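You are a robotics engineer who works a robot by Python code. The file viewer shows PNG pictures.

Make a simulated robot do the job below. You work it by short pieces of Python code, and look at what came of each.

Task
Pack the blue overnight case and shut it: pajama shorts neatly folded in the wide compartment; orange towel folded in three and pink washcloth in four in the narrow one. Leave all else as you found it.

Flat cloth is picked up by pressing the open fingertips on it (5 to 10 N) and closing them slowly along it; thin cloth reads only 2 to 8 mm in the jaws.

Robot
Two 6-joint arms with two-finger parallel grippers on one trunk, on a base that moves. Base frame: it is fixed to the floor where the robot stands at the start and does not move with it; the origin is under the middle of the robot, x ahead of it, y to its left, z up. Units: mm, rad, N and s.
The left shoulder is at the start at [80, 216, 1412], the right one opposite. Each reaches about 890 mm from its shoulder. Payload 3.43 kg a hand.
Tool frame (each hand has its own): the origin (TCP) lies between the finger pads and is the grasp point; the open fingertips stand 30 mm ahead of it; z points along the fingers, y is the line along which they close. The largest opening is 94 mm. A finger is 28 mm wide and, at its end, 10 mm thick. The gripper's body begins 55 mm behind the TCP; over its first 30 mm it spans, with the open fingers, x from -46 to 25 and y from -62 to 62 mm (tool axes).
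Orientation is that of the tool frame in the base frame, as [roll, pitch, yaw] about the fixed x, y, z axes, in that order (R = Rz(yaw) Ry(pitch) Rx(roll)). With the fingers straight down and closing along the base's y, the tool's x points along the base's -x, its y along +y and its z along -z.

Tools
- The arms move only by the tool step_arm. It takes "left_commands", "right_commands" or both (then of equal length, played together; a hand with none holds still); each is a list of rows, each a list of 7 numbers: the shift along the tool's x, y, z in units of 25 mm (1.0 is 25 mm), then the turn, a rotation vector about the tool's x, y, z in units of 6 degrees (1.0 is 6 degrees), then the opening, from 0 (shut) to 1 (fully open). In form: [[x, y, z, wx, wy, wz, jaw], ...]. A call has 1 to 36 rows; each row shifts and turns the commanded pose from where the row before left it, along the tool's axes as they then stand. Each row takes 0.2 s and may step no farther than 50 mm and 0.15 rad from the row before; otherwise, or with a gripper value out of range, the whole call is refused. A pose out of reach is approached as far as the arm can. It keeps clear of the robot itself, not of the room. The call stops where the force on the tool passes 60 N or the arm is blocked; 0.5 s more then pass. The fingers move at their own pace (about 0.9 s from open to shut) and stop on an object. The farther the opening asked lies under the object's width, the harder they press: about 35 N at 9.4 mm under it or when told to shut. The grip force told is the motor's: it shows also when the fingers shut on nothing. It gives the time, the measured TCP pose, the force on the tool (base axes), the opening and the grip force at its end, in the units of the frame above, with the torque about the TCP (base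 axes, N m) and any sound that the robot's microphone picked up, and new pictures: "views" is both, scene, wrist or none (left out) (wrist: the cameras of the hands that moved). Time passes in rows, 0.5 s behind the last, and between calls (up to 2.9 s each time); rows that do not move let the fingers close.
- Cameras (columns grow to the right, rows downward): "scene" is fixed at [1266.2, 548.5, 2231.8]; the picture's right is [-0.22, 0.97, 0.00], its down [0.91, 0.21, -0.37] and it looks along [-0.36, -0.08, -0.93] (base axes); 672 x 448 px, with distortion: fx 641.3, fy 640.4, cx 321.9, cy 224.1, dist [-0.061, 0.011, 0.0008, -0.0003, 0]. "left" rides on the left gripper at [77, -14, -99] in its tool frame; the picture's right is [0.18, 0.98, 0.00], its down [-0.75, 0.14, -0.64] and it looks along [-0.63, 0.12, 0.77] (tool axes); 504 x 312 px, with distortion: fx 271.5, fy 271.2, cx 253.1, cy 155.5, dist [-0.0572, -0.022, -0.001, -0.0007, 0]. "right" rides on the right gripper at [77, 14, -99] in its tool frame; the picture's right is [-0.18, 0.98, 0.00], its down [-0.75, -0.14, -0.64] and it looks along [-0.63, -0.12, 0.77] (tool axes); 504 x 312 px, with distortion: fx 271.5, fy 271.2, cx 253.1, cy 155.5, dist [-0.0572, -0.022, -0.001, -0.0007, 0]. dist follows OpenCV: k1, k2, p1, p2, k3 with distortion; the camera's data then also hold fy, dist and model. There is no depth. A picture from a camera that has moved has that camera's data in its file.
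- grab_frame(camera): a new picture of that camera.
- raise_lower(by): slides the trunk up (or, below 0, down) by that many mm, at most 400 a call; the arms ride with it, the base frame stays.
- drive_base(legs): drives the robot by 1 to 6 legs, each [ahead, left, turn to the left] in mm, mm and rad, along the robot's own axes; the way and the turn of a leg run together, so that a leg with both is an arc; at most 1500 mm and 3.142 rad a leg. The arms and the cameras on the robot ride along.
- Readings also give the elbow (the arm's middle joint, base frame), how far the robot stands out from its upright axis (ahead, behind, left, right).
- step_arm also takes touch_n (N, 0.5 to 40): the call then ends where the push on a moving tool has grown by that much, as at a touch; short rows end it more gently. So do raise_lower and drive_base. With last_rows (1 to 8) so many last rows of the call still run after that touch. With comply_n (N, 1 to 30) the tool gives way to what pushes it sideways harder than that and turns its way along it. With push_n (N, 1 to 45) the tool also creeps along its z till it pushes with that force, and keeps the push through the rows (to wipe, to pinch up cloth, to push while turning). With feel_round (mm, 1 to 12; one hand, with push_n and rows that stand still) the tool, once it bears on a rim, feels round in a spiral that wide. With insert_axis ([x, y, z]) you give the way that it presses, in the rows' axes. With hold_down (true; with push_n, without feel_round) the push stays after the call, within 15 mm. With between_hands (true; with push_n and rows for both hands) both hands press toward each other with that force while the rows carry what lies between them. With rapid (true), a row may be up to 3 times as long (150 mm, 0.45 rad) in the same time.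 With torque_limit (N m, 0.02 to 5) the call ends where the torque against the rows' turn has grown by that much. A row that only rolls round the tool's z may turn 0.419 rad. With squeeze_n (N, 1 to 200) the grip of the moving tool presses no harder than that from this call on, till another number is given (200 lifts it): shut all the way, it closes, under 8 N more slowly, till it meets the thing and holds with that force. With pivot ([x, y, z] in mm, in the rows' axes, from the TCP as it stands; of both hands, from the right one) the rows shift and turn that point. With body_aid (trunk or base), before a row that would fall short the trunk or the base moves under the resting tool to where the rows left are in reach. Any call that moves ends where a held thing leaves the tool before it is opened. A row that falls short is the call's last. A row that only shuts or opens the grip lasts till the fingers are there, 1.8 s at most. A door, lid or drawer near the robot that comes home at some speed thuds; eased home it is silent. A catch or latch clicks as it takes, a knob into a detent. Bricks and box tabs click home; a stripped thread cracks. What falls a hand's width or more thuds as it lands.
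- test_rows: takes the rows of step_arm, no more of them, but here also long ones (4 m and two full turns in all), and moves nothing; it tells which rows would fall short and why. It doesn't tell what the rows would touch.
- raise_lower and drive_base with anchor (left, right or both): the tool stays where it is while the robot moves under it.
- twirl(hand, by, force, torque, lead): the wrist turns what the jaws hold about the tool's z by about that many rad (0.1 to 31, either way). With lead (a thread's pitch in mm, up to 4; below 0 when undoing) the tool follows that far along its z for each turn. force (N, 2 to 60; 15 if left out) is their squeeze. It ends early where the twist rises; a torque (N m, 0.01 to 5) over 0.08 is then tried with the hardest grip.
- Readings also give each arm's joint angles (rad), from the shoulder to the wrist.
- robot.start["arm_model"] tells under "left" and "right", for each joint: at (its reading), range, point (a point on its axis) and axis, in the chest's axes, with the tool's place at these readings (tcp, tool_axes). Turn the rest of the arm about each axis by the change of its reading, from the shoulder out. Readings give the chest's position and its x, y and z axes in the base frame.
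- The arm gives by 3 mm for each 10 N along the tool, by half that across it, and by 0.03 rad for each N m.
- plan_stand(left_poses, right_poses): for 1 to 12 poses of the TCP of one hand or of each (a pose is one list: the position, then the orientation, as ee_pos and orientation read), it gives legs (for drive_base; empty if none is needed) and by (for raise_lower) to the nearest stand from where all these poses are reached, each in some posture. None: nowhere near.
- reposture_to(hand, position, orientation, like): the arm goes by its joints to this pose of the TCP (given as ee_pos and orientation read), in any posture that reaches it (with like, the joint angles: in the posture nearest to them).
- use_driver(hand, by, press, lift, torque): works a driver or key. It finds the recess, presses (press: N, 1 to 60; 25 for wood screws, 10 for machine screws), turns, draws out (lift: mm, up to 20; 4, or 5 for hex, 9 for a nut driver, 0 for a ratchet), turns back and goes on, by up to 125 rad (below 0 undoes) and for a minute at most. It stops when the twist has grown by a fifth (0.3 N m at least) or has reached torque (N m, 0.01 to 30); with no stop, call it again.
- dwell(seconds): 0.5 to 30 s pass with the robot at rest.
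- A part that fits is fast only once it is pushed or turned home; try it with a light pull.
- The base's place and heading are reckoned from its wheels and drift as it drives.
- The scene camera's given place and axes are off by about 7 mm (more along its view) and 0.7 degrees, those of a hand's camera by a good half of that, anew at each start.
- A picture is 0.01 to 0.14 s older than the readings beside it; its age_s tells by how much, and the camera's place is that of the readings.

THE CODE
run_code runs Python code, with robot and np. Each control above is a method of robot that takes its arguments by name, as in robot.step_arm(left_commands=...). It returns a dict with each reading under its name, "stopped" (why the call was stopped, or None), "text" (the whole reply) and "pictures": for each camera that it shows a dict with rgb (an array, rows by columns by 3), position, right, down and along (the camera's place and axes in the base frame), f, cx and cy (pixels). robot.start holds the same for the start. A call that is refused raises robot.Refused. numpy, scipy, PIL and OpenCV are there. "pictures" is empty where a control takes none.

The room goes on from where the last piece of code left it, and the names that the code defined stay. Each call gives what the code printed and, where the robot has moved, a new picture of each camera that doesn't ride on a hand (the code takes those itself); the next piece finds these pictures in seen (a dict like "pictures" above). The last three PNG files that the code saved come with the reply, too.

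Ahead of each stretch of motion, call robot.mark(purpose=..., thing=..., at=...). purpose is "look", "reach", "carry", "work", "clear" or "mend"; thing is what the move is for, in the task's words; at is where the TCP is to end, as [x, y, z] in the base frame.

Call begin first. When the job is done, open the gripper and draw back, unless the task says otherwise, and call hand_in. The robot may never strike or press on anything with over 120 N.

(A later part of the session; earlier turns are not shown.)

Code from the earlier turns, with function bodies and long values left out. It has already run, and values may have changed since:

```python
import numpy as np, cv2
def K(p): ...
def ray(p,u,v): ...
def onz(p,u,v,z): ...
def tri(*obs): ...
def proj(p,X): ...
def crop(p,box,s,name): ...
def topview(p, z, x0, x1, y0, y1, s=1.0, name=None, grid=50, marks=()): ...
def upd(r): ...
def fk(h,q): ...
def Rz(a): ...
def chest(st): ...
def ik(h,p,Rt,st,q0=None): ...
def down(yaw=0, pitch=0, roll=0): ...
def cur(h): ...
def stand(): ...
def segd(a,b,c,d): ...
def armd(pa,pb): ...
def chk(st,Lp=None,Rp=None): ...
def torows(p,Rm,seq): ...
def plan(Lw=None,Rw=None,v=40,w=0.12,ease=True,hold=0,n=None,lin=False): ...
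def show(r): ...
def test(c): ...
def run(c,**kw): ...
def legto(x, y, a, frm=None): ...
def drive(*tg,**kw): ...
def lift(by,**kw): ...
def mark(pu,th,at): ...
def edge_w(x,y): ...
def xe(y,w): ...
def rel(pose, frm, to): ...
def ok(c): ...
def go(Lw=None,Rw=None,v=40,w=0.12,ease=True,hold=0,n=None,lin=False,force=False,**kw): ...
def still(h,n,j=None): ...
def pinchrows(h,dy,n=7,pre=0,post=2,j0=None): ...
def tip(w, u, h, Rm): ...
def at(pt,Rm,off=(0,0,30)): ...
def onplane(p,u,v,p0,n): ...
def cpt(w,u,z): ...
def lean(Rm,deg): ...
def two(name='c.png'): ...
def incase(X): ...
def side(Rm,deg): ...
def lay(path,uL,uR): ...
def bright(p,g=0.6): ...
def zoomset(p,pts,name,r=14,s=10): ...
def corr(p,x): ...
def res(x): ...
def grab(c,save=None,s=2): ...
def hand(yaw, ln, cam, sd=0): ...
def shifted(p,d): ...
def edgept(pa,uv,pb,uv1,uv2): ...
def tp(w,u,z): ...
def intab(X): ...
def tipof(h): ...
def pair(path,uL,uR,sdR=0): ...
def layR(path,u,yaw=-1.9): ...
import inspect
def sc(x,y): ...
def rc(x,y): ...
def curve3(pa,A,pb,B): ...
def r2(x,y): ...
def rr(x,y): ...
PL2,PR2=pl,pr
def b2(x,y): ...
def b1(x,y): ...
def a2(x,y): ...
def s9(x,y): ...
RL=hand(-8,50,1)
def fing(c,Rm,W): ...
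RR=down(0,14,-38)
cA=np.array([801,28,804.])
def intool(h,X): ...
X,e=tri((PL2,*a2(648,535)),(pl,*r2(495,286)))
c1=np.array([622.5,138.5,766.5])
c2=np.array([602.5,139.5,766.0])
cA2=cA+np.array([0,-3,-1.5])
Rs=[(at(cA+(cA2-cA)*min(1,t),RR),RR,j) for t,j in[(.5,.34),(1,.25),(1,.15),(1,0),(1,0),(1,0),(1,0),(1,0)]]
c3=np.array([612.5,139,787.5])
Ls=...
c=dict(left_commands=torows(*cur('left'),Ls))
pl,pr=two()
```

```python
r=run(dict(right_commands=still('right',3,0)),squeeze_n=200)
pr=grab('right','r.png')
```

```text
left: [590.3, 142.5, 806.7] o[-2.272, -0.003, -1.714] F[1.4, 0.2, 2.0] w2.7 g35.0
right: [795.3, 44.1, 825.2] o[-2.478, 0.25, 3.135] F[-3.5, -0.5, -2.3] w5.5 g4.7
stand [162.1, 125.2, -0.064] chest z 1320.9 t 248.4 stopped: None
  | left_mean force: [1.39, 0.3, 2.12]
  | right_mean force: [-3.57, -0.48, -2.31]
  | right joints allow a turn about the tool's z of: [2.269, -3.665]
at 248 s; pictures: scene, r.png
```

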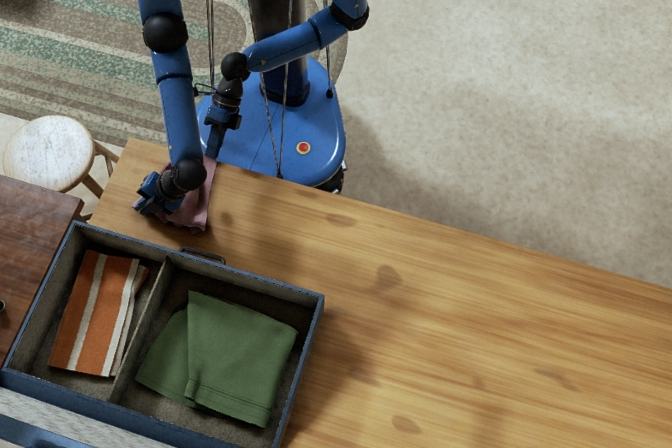

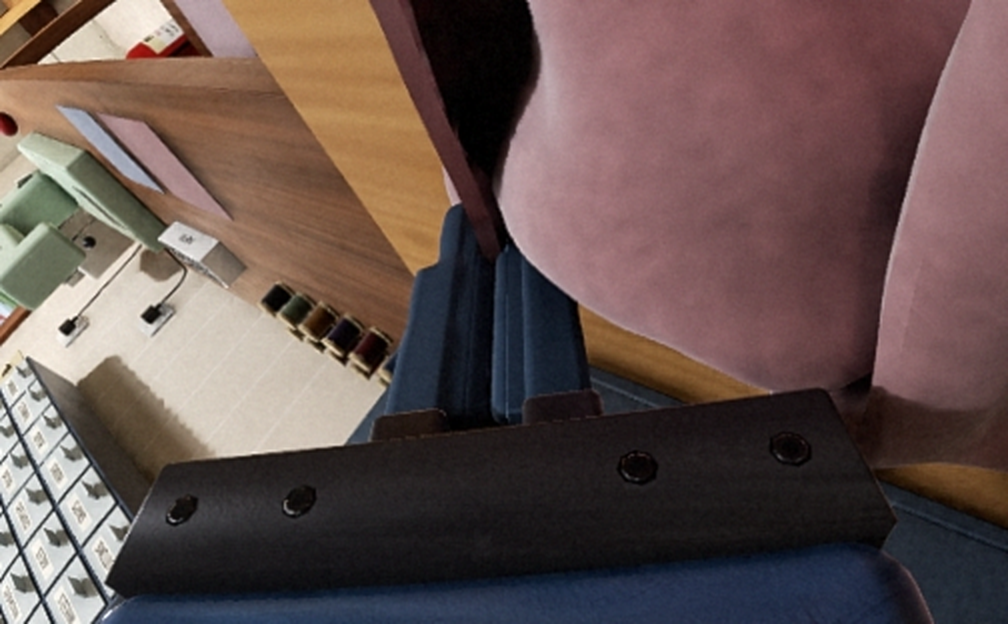

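```python
print(r['text'])
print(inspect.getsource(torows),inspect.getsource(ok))
crop(bright(pr,.6),(200,70,300,170),9,'b.png')
print(robot.start['text'][:1500])
```

```text
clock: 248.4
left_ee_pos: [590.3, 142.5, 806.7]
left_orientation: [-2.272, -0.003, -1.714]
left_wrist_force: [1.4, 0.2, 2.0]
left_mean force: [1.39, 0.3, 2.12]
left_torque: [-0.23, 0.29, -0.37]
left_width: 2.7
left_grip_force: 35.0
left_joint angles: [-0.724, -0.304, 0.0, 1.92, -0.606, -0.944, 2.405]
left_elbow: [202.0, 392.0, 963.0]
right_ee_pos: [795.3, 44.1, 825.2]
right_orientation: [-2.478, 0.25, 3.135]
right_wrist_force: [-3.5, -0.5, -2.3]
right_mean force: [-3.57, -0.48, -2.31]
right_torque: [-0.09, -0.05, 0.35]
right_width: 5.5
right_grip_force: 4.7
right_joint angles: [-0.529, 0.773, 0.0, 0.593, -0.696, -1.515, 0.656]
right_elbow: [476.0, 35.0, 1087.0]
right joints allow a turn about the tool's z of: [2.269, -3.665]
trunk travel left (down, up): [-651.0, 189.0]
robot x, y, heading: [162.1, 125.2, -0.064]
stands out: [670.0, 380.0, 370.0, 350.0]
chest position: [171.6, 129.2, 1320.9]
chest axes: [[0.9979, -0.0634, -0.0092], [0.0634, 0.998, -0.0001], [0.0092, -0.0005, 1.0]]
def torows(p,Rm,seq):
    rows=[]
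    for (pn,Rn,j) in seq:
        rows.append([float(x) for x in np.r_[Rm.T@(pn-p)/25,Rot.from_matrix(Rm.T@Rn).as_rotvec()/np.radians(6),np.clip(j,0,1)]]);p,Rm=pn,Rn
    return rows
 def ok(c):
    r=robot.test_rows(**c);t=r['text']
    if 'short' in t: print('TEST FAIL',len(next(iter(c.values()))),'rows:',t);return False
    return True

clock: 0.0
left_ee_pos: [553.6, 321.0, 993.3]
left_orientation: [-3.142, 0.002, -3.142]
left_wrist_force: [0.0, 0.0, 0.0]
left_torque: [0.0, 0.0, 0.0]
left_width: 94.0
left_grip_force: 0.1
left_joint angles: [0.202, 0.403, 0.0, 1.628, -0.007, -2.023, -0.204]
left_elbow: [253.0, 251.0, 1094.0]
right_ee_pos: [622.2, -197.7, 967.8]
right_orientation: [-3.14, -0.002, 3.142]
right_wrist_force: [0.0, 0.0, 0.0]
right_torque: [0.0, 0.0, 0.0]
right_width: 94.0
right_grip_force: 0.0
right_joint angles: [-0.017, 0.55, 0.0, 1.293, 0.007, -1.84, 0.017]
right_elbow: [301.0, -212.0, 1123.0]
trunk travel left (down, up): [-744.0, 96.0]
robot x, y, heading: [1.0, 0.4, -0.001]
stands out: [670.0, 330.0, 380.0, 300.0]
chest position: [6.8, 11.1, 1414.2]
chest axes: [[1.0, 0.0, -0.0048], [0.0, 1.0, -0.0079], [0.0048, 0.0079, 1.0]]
at 248 s; pictures: b.png
```

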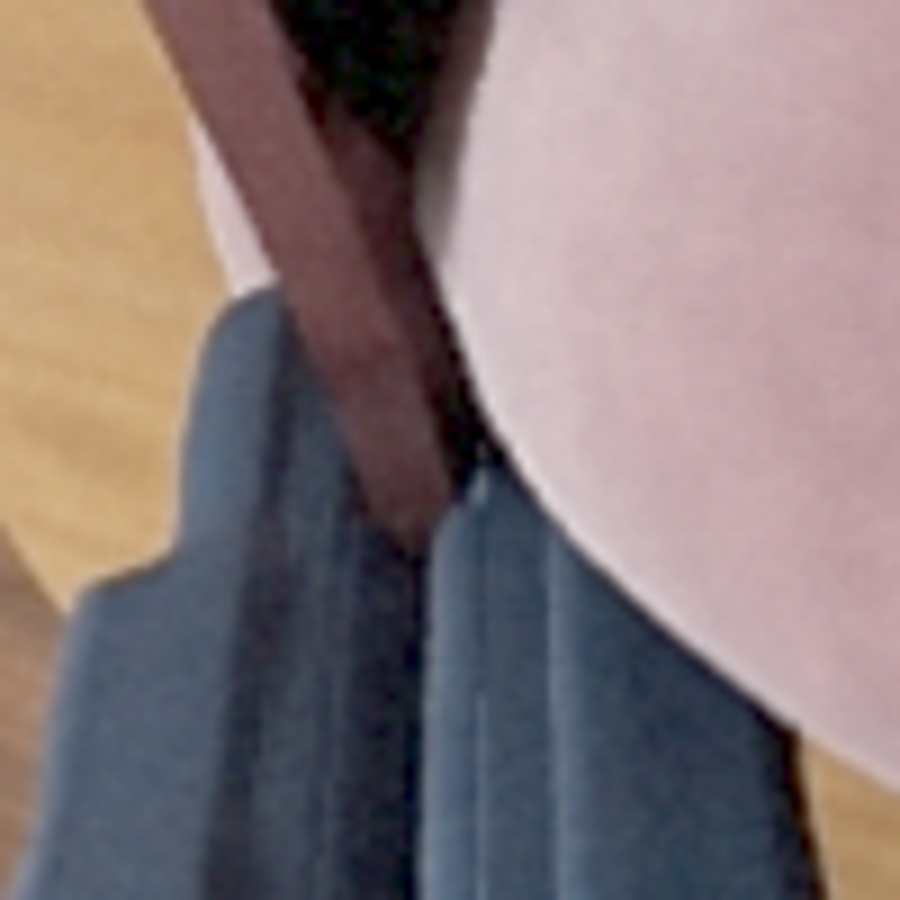

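```python
def T(p,Rm,j=0): return (at(p,Rm),Rm,j)
Lw=[T([628,162,845],hand(-8,52,1)),T([662,203,955],hand(-6,55,1)),T([690,224,1075],hand(-4,58,1))]
Rw=[T([788,14,868],down(-18,14,-22)),T([738,-5,965],hand(25,22,-1)),T([676,-2,1075],hand(-4,58,-1))]
c=plan(Lw,Rw,v=28,w=.12)
def camgap(seqs):
    g=[]
    for (a,Ra,_),(b,Rb,_) in zip(seqs['left'],seqs['right']):
        A=[a+Ra@np.array(o) for o in([77,-14,-99],[0,0,-90],[0,0,-150])];B=[b+Rb@np.array(o) for o in([77,14,-99],[0,0,-90],[0,0,-150])]
        g.append((round(np.linalg.norm(A[0]-B[0])),round(min(np.linalg.norm(A[0]-x) for x in B[1:])),round(min(np.linalg.norm(B[0]-x) for x in A[1:])),round(np.linalg.norm(a+Ra[:,2]*30-b-Rb[:,2]*30))))
    return g
print(camgap(plan.seqs),ok(c))
mark('carry','pink washcloth',Lw[-1][0])
n1=5
run({k:v[:n1] for k,v in c.items()},squeeze_n=200)
pl,pr=two()
```

```text
[(193, 264, 186, 220), (191, 262, 187, 220), (188, 259, 190, 220), (186, 256, 194, 219), (182, 251, 194, 219), (178, 247, 196, 220), (174, 242, 197, 220), (171, 238, 199, 221), (167, 234, 201, 222), (164, 230, 203, 223), (161, 226, 205, 223), (158, 222, 206, 223), (154, 217, 207, 222), (143, 207, 200, 222), (129, 195, 190, 222), (115, 183, 181, 223), (102, 173, 173, 223), (90, 164, 165, 224), (80, 156, 157, 225), (75, 152, 153, 226), (72, 150, 150, 226)] True
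left: [607.4, 170.9, 877.0] o[-2.222, 0.002, -1.702] F[1.7, 2.1, 0.7] w2.7 g35.0
right: [780.3, 20.8, 910.0] o[-2.848, 0.248, 2.74] F[-1.8, -0.2, -1.0] w2.7 g35.2
stand [162.1, 125.2, -0.064] chest z 1320.9 t 250.1 stopped: None
  | left joints allow a turn about the tool's z of: [5.061, -0.698]
  | right joints allow a turn about the tool's z of: [2.269, -3.665]
at 250 s; pictures: scene, c.png
```

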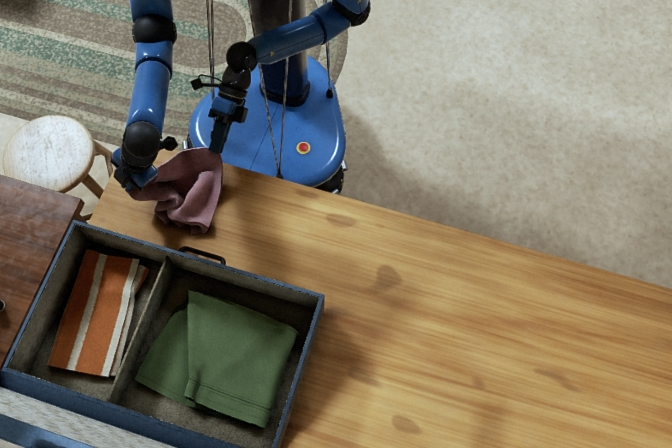

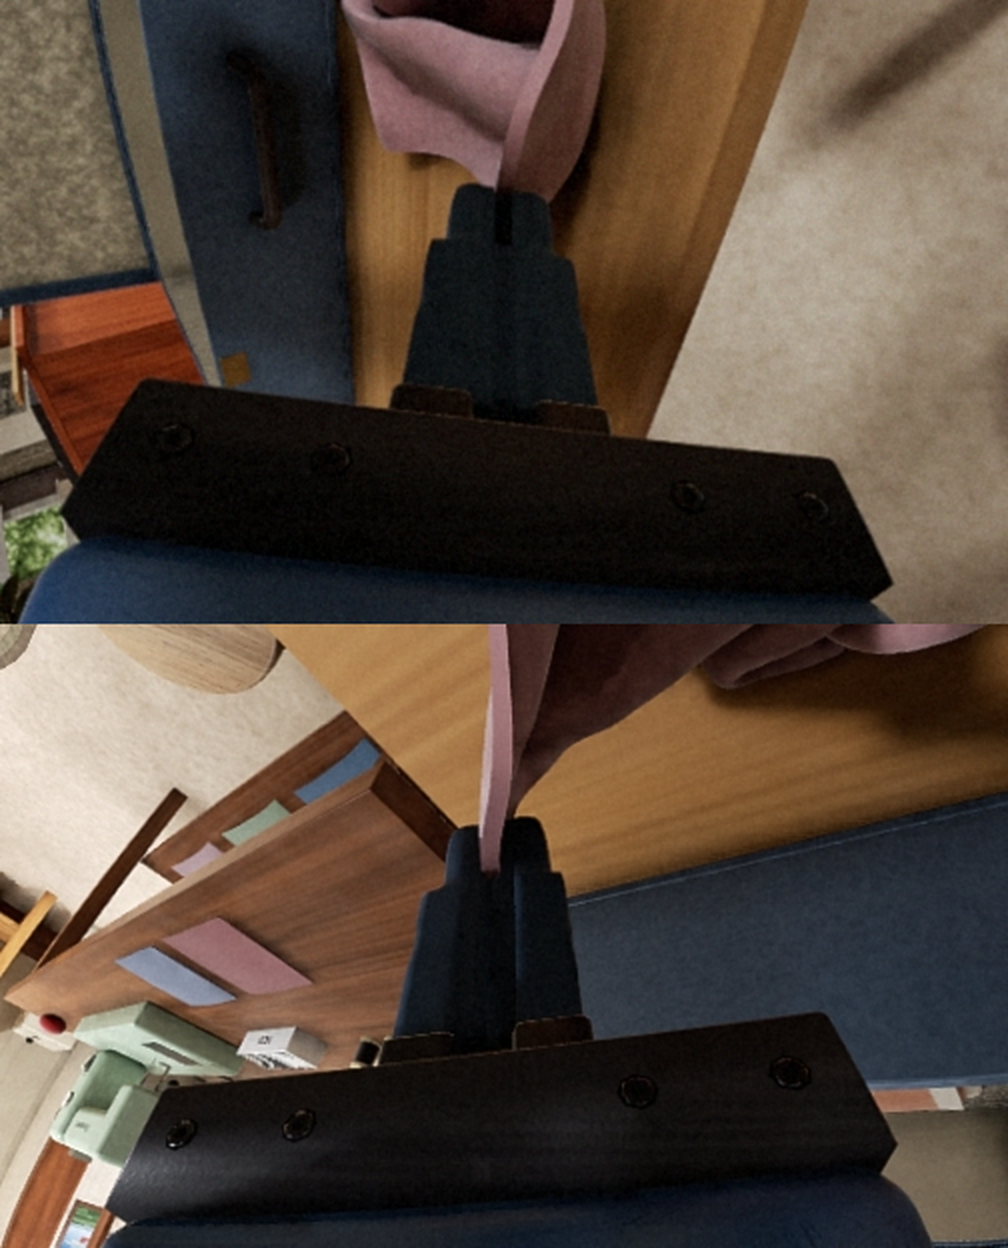

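```python
run({k:v[n1:] for k,v in c.items()})
S=grab('scene');pl,pr=two();print(tipof('left'),tipof('right'))
crop(S,(80,90,300,260),5,'a.png')
```

```text
left: [662.5, 226.0, 1090.5] o[-2.124, 0.0, -1.634] F[1.7, 2.3, 1.4] w2.7 g34.9
right: [650.6, -2.7, 1092.1] o[2.133, -0.007, 1.508] F[-3.3, 1.1, -4.0] w2.7 g35.0
stand [162.1, 125.2, -0.064] chest z 1320.9 t 254.3 stopped: None
  | left joints allow a turn about the tool's z of: [4.712, -1.222]
  | right joints allow a turn about the tool's z of: [1.047, -4.712]
[ 687.974  224.388 1074.738] [ 675.939   -4.181 1076.109]
at 255 s; pictures: scene, c.png, a.png
```

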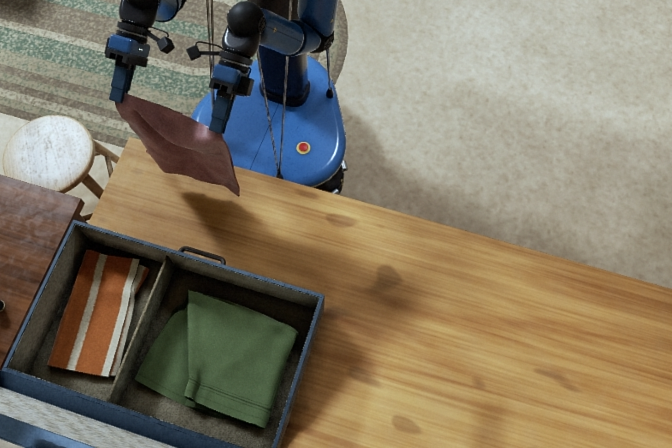

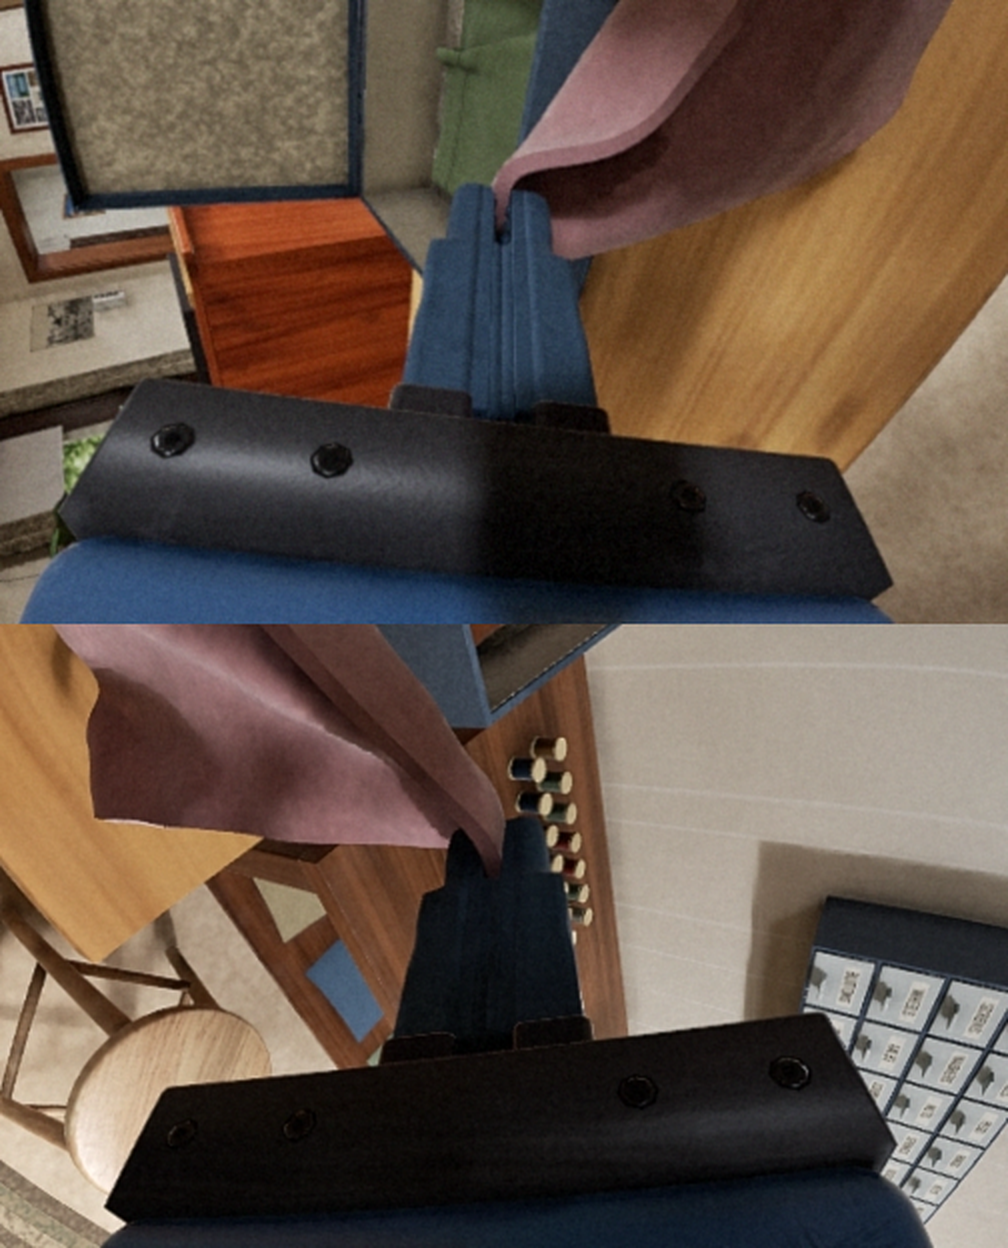

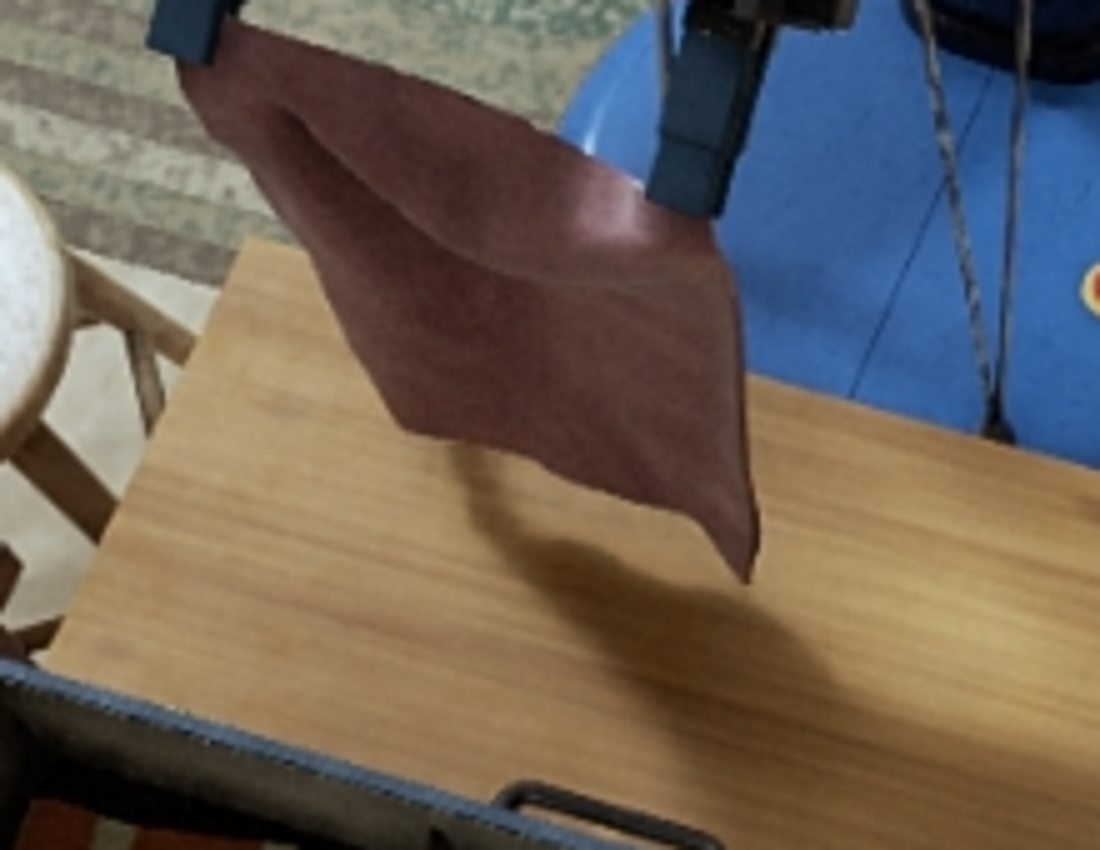

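```python
S=grab('scene');pl,pr=two()
crop(bright(S,.7),(80,80,300,250),5,'a.png')
Ss=shifted(S,[24,42,0])
print(proj(Ss,[tipof('left'),tipof('right')]))
```

```text
[[214.763 131.236]
 [113.051 105.44 ]]
at 258 s; pictures: c.png, a.png
```

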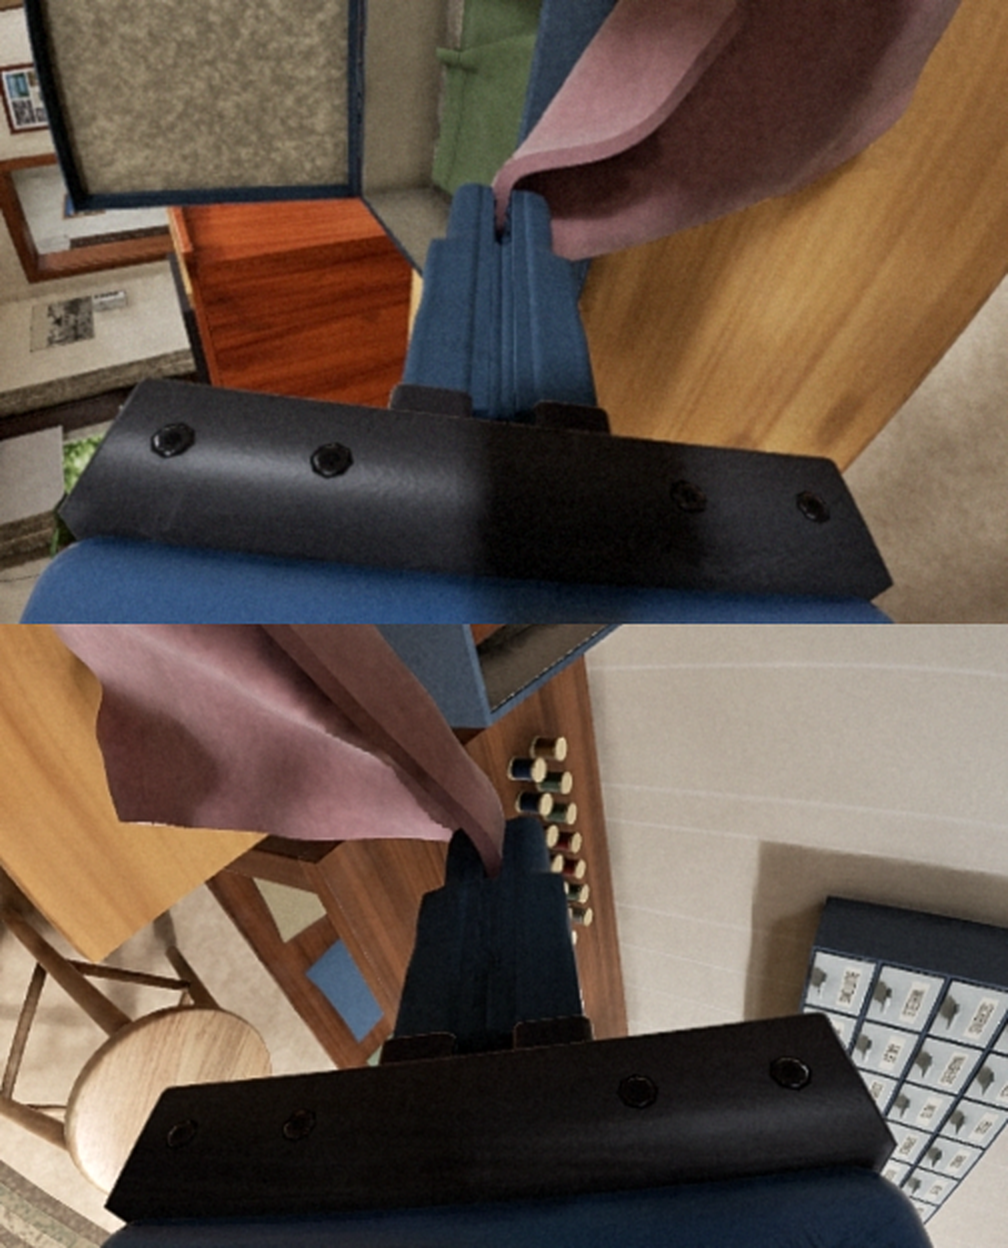

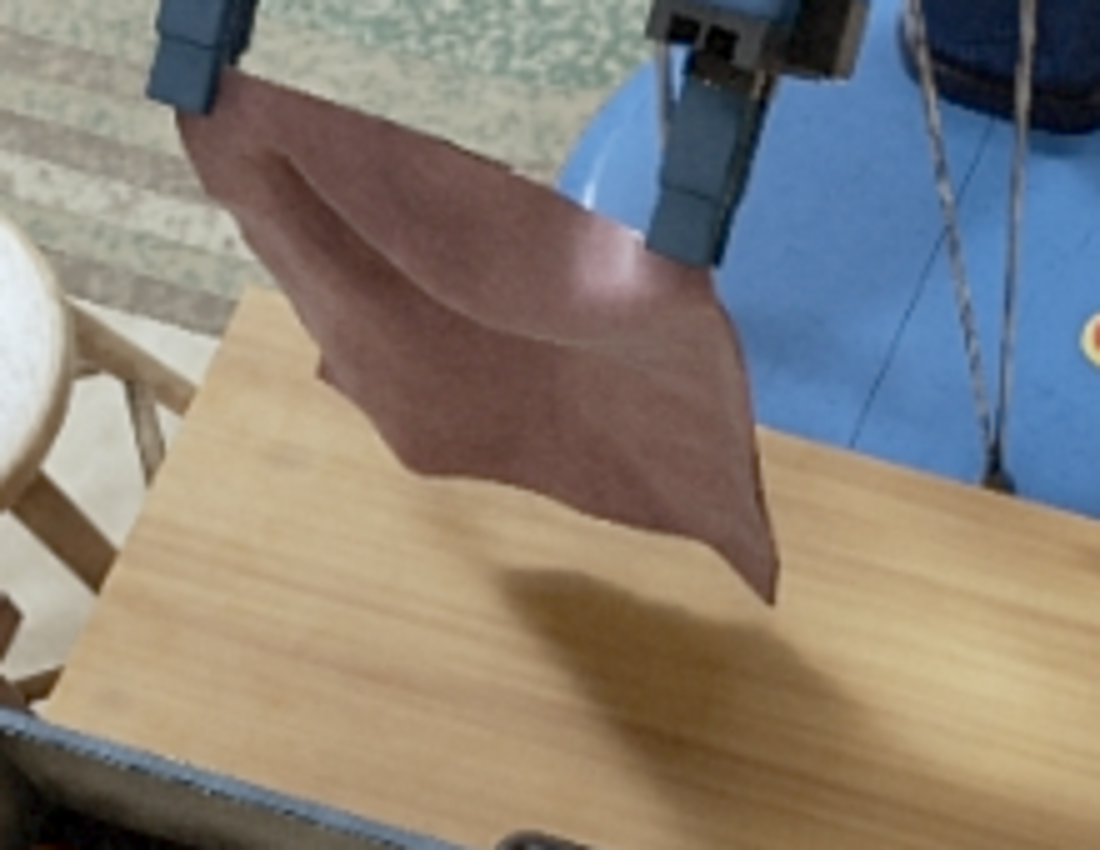

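```python
def s5(x,y): return (80+x/5-.5,80+y/5-.5)
Ss=shifted(S,[22,40,0])
print('D',tri((Ss,*s5(320,375)),(pr,*rr(119,822))))
print('kink',tri((Ss,*s5(412,472)),(pr,*rr(100,690))))
for q in[(905,110),(880,138),(850,160),(800,190),(925,50)]:
    print('C?',q,tri((Ss,*s5(774,603)),(pl,*r2(*q))),tri((Ss,*s5(700,538)),(pl,*r2(*q))))
print('top edge')
for X,e,i in curve3(pl,[r2(*p) for p in[(520,170),(600,155),(650,130),(700,60),(740,0)]],Ss,[s5(*p) for p in[(660,240),(640,230),(560,190),(480,158),(400,130),(300,97),(225,68)]]): print(X,e,i)
for X,e,i in curve3(pr,[rr(*p) for p in[(490,840),(470,810),(400,740),(330,680),(275,626)]],Ss,[s5(*p) for p in[(200,60),(225,68),(300,97),(400,130),(480,158),(560,190)]]): print(X,e,i)
crop(bright(pl,.7),(330,0,504,130),6,'b.png')
```

```text
D (array([665.1,  -7.6, 838.8]), [2.3, 2.3])
kink (array([699.9,  48.6, 824.1]), [2.0, 2.0])
C? (905, 110) (array([710.2, 216.7, 765.9]), [13.8, 13.8]) (array([698.8, 197.1, 816.5]), [0.4, 0.4])
C? (880, 138) (array([713.6, 227.5, 781.8]), [6.3, 6.3]) (array([701.8, 206.8, 831.4]), [6.8, 6.8])
C? (850, 160) (array([718.9, 237.1, 801.6]), [1.0, 1.0]) (array([706.5, 215.3, 849. ]), [11.3, 11.3])
C? (800, 190) (array([728.1, 250.6, 834. ]), [5.8, 5.8]) (array([714.6, 227.4, 877.1]), [16.8, 16.8])
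C? (925, 50) (array([711.7, 198.3, 760.1]), [30.9, 30.9]) (array([700.2, 180.7, 807.6]), [14.4, 14.4])
top edge
[ 676.6  201.  1076.8] 0.3 5
[ 667.6  194.  1061.8] 0.4 6
[ 662.5  187.6 1052.8] 0.5 7
[ 656.4  169.8 1051.7] 0.2 14
[ 652.6  158.1 1050. ] 0.4 18
[ 652.3   25.  1096.6] 0.3 9
[ 652.4   30.9 1093.9] 0.4 12
[ 650.5   46.8 1083.7] 0.4 22
[ 647.8   58.7 1075. ] 0.4 29
[ 646.1   69.1 1068.8] 0.5 35
at 258 s; pictures: b.png
```

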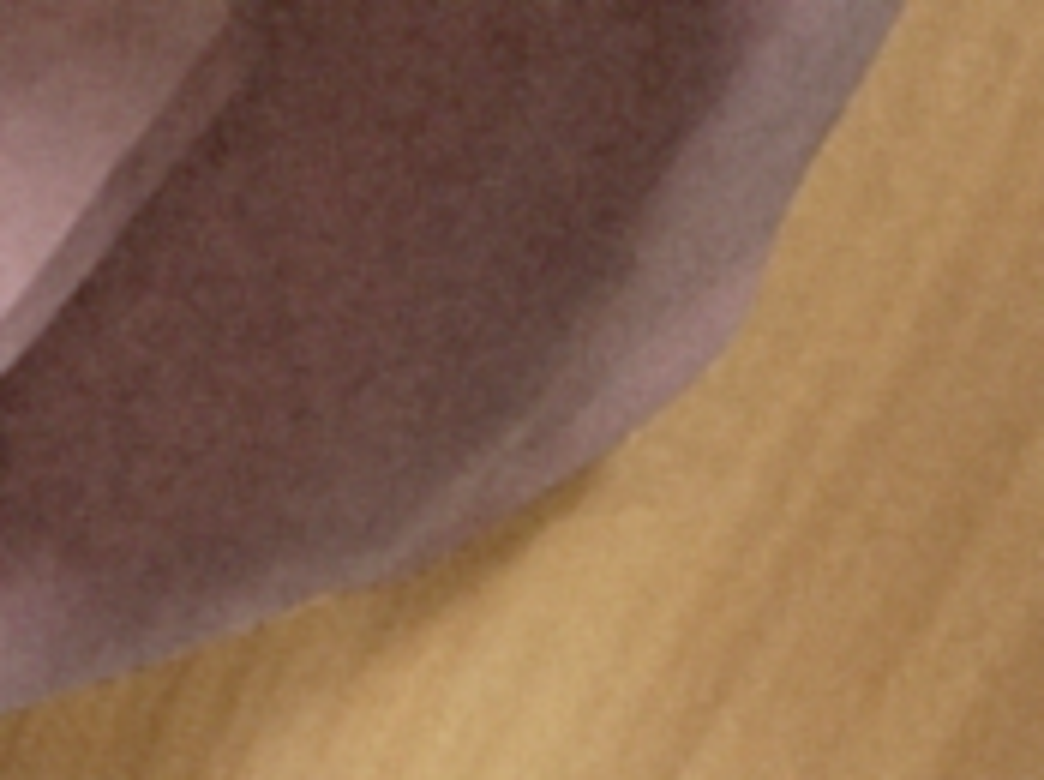

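```python
mark('carry','pink washcloth',[520,250,1090])
drive((62,150,-2.5))
YW=-2.0;half=124
def pr2(x,z,ln,half=124,yc=135,dxR=0):
    a=hand(YW,ln,1);b=hand(YW,ln,-1);l=np.array([-np.sin(np.radians(YW)),np.cos(np.radians(YW)),0])
    c_=np.array([x,yc,z]);return T(c_+l*half,a),T(c_-l*half+[dxR,0,0],b)
def path2(ws,**k):
    P=[pr2(*w,**k) for w in ws];return [p[0] for p in P],[p[1] for p in P]
Lw,Rw=path2([(545,1062,54),(538,1010,50)])
go(Lw,Rw,v=22)
S=grab('scene');pl,pr=two();print(tipof('left'),tipof('right'))
crop(bright(S,.7),(80,40,320,240),4,'a.png')
```

```text
left: [557.5, 262.0, 1090.0] o[-2.126, 0.0, -1.613] F[1.2, 1.4, 3.0] w2.7 g35.1
right: [550.5, 33.8, 1092.2] o[2.134, -0.007, 1.529] F[-4.1, 1.6, -0.9] w2.7 g35.1
stand [55.8, 157.5, -0.042] chest z 1321.9 t 259.5 stopped: None
TEST FAIL 7 rows: left hand would fall short: row 3 (row 3: joint 3 at its end (1 is at the shoulder); short by 8.0 mm and 0.017 rad; another posture of the arm reaches the last pose; with body_aid the robot looks for a place from which the rows are in reach)
right hand would fall short: row 3 (row 3: joint 3 at its end (1 is at the shoulder); short by 7.0 mm and 0.017 rad; another posture of the arm reaches the last pose; with body_aid the robot looks for a place from which the rows are in reach)
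Traceback (most recent call last):
  File "code123", line 10, in <module>
    go(Lw,Rw,v=22)
    ~~^^^^^^^^^^^^
  File "code10", line 8, in go
    if not ok(c) and not force: raise RuntimeError('would fall short')
                                ^^^^^^^^^^^^^^^^^^^^^^^^^^^^^^^^^^^^^^
RuntimeError: would fall short
at 260 s; pictures: scene
```

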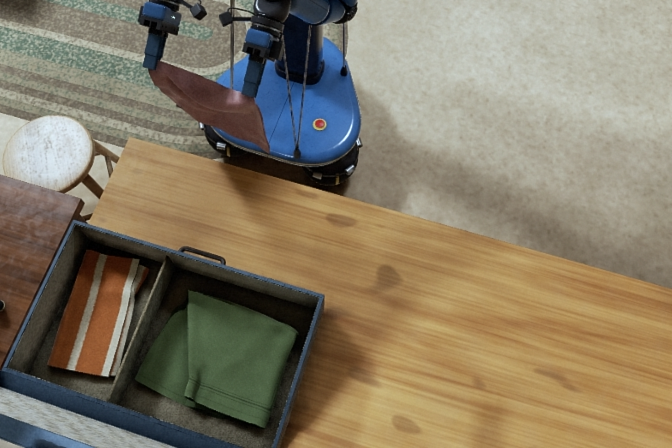

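```python
Lw,Rw=path2([(562,1045,58),(545,1010,58),(545,975,56)],yc=140)
go(Lw,Rw,v=22)
S=grab('scene');pl,pr=two();print(tipof('left'),tipof('right'))
crop(bright(S,.7),(80,20,320,220),4,'a.png')
```

```text
left: [525.6, 263.8, 992.9] o[-2.157, -0.002, -1.606] F[1.1, 1.9, 2.9] w2.7 g34.7
right: [516.0, 16.3, 991.8] o[2.159, 0.003, 1.538] F[-3.7, 1.1, -2.0] w2.7 g34.7
stand [56.1, 157.6, -0.042] chest z 1321.9 t 265.5 stopped: None
  | left joints allow a turn about the tool's z of: [4.887, -1.047]
  | right joints allow a turn about the tool's z of: [1.047, -4.887]
[550.575 262.887 976.304] [540.943  15.432 975.154]
at 266 s; pictures: scene, c.png, a.png
```

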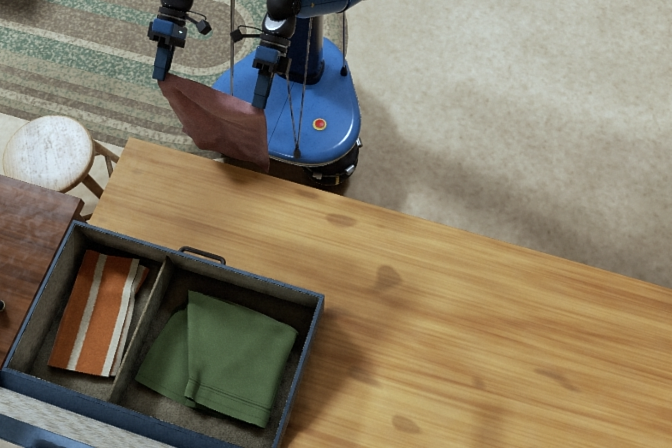

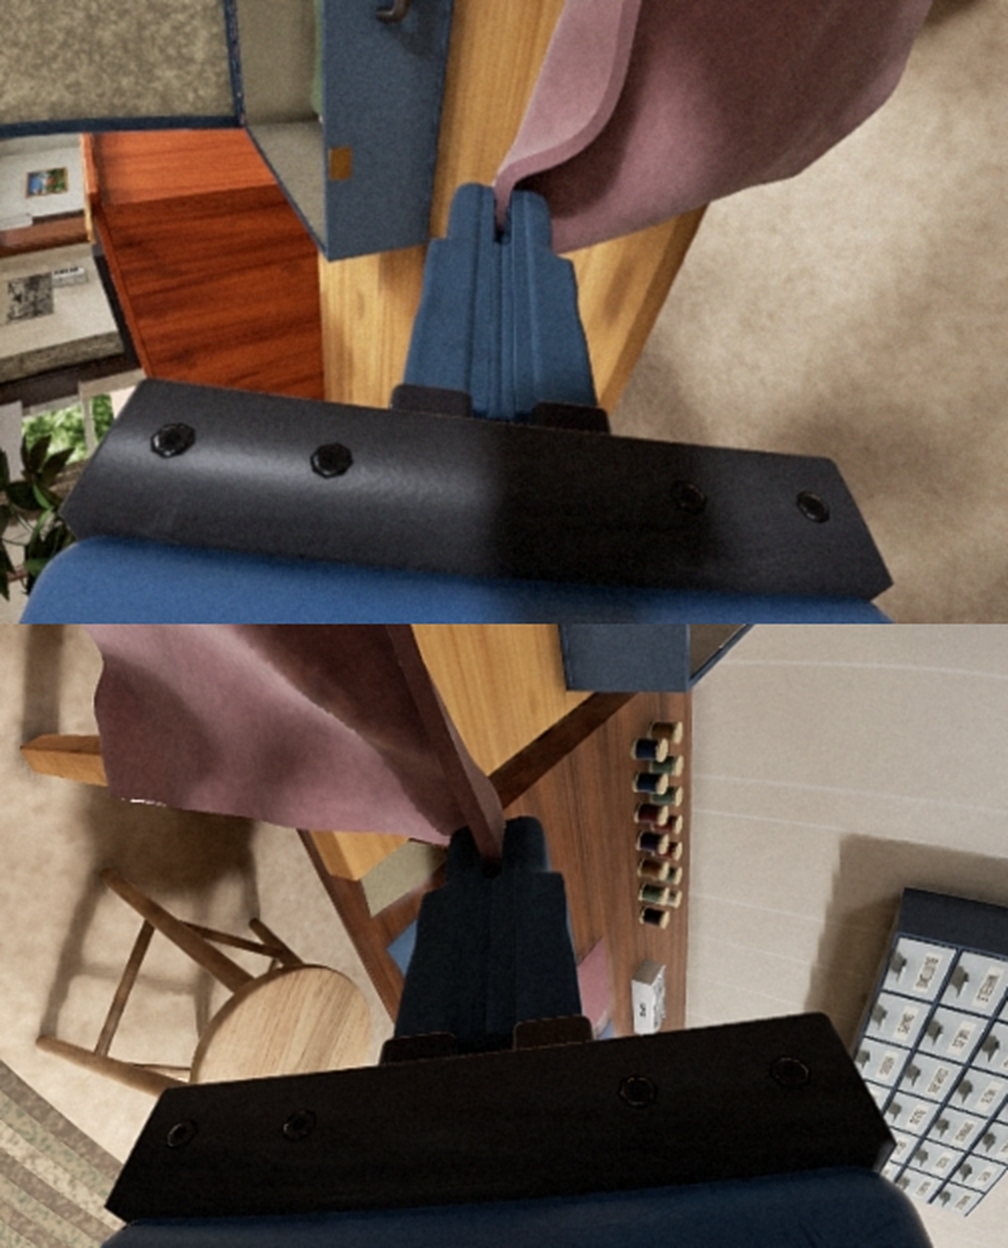

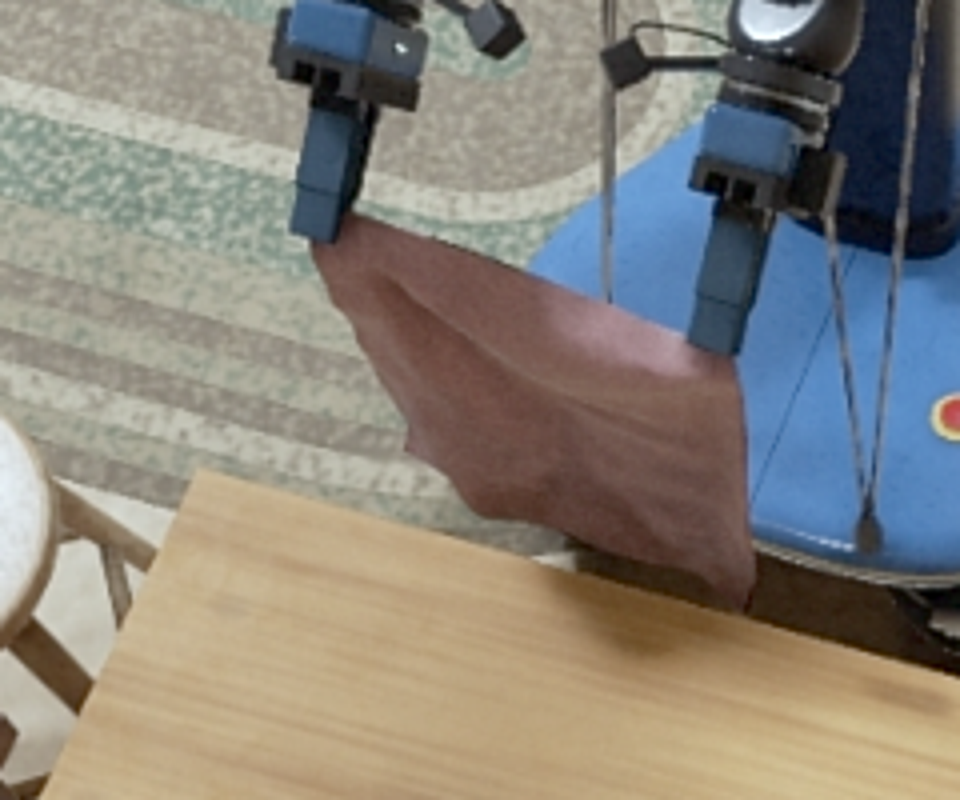

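```python
for p in[(693,212),(640,330),(603,395)]: print('edge L',onz(pl,*r2(*p),780).round(1))
for p in[(358,877),(335,835)]: print('edge R',onz(pr,*rr(*p),780).round(1))
print('case',onz(pl,*r2(452,20),780).round(),onz(pl,*r2(432,240),780).round(),onz(pr,*rr(568,690),780).round(),onz(pl,*r2(329,260),890).round(),onz(pr,*rr(690,690),890).round())
Ss=shifted(S,[0,0,0]);print(onz(S,80+318/4,20+240/4,978)-tipof('right'),onz(S,80+712/4,20+350/4,978)-tipof('left'))
crop(bright(pr,.5),(190,60,310,160),8,'b.png')
```

```text
edge L [612.5 321.5 780. ]
edge L [615.  418.2 780. ]
edge L [623.2 494.6 780. ]
edge R [616.9 -86.1 780. ]
edge R [614.6 -51.6 780. ]
case [917. 288. 780.] [913. 521. 780.] [914. -73. 780.] [946. 544. 890.] [942. -82. 890.]
[-30.493 -29.417   2.846] [-18.335 -32.717   1.696]
at 266 s; pictures: b.png
```

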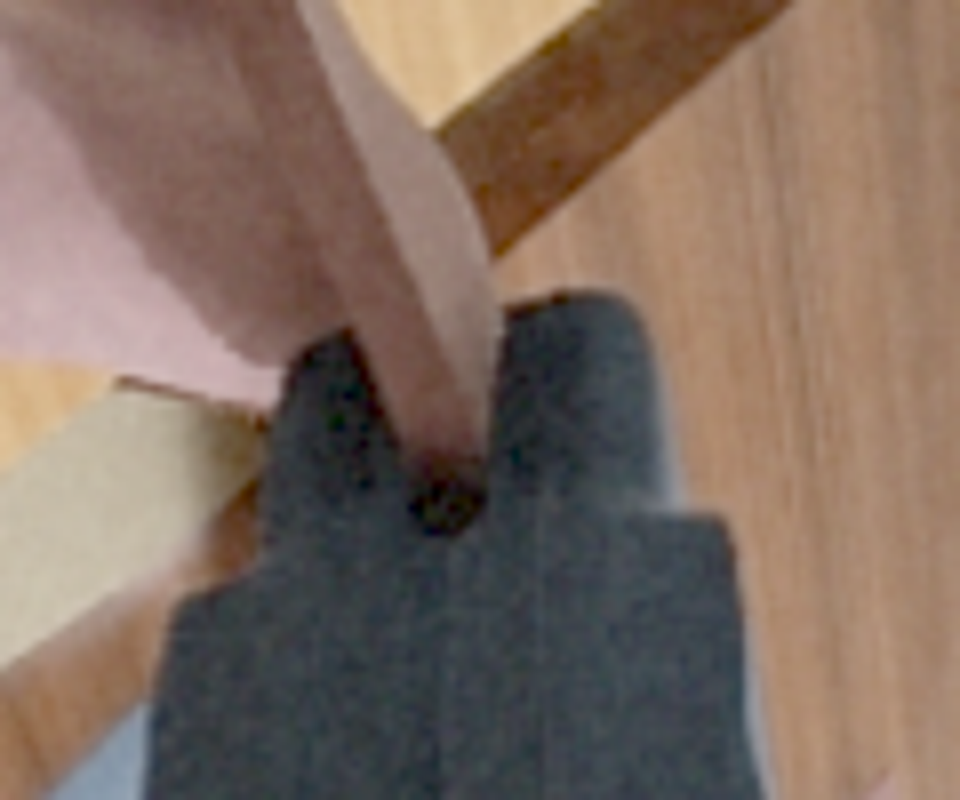

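```python
YW=-1.0
Lw,Rw=path2([(590,925,52),(680,893,45),(770,885,40),(835,880,38)],yc=140,half=123)
mark('work','pink washcloth',Lw[-1][0])
go(Lw,Rw,v=24)
S=grab('scene');pl,pr=two();print(tipof('left'),tipof('right'))
crop(bright(S,.8),(100,110,320,280),5,'a.png')
```

```text
left: [817.8, 263.6, 902.0] o[-2.477, 0.005, -1.588] F[1.4, -1.2, -0.6] w2.7 g35.4
right: [814.1, 16.5, 902.4] o[2.475, -0.003, 1.548] F[-3.4, 0.7, -2.1] w2.7 g35.3
stand [56.1, 157.6, -0.042] chest z 1321.9 t 269.6 stopped: None
  | left joints allow a turn about the tool's z of: [4.712, -1.222]
  | right joints allow a turn about the tool's z of: [1.222, -4.712]
[836.301 263.4   878.385] [832.646  16.148 878.822]
at 270 s; pictures: scene, c.png, a.png
```

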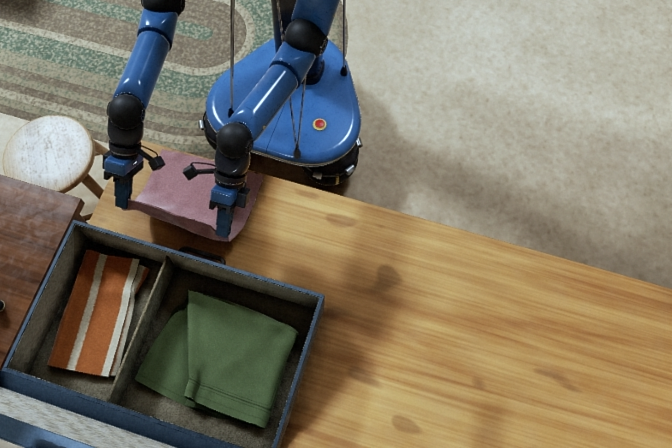

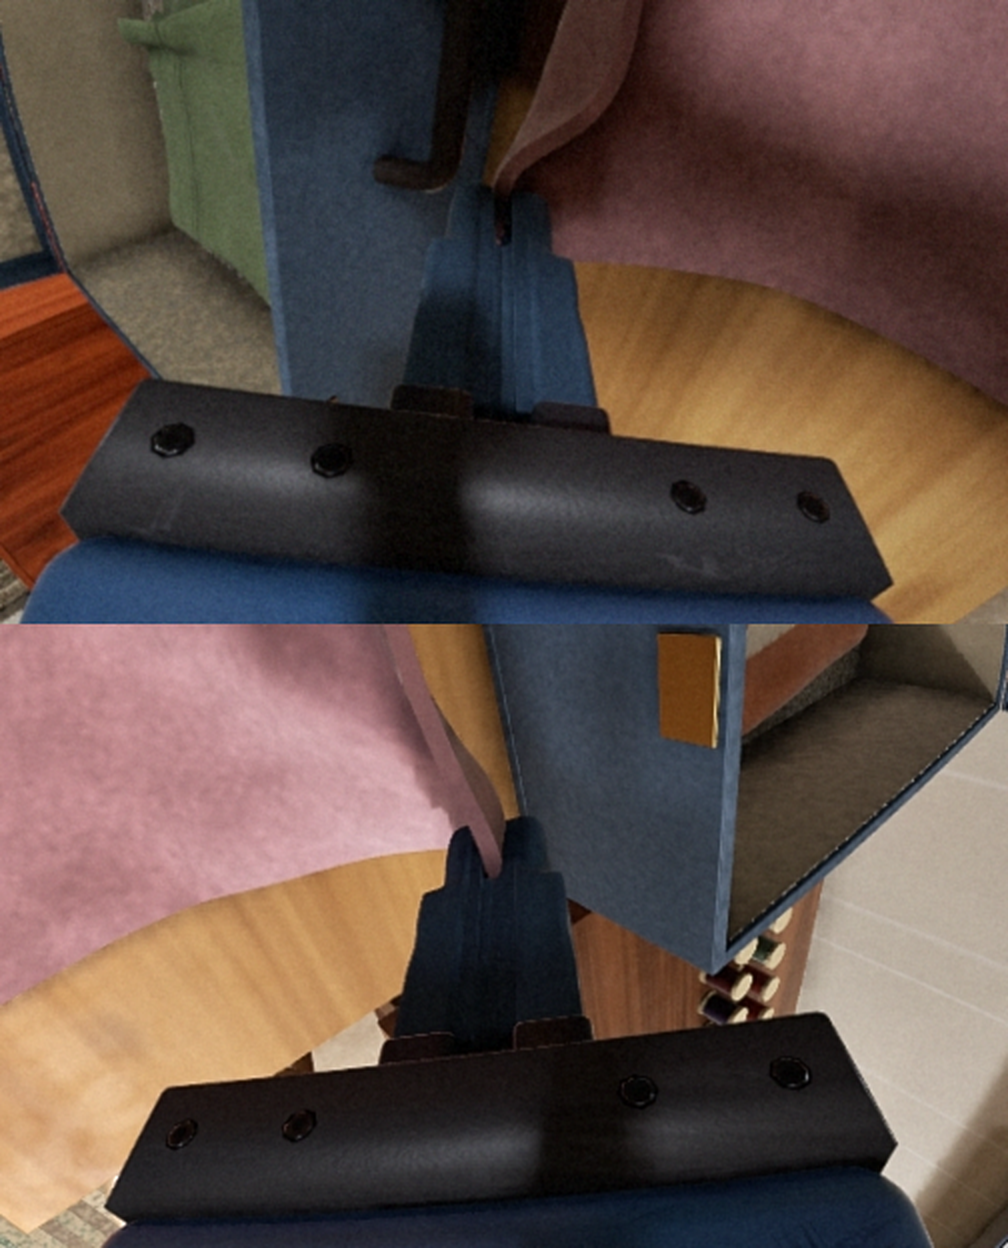

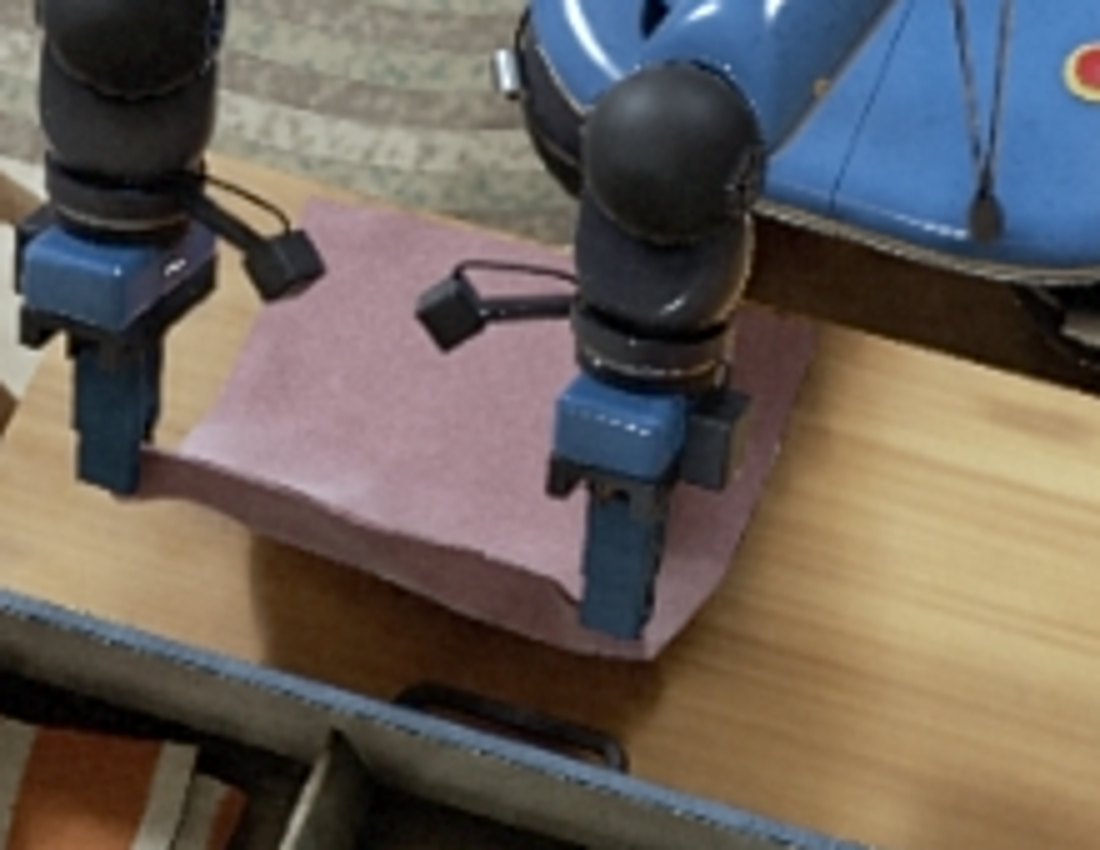

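```python
Lw,Rw=path2([(853,878,38),(815,886,44),(760,880,52),(708,850,62)],yc=140,half=123)
mark('work','pink washcloth',pr2(655,797,66)[0][0])
go(Lw,Rw,v=20)
S=grab('scene');pl,pr=two();print(tipof('left'),tipof('right'))
crop(bright(S,.8),(100,110,320,280),5,'a.png')
```

```text
left: [683.3, 262.9, 864.9] o[-2.07, -0.003, -1.592] F[0.8, 1.3, 3.2] w2.7 g35.1
right: [679.1, 18.0, 864.5] o[2.07, 0.002, 1.557] F[-3.7, -0.1, -2.1] w2.7 g34.4
stand [56.1, 157.6, -0.042] chest z 1321.9 t 273.0 stopped: None
  | left joints allow a turn about the tool's z of: [4.887, -0.873]
  | right joints allow a turn about the tool's z of: [1.047, -4.887]
[709.632 262.298 850.538] [705.436  17.608 850.138]
at 273 s; pictures: scene, c.png, a.png
```

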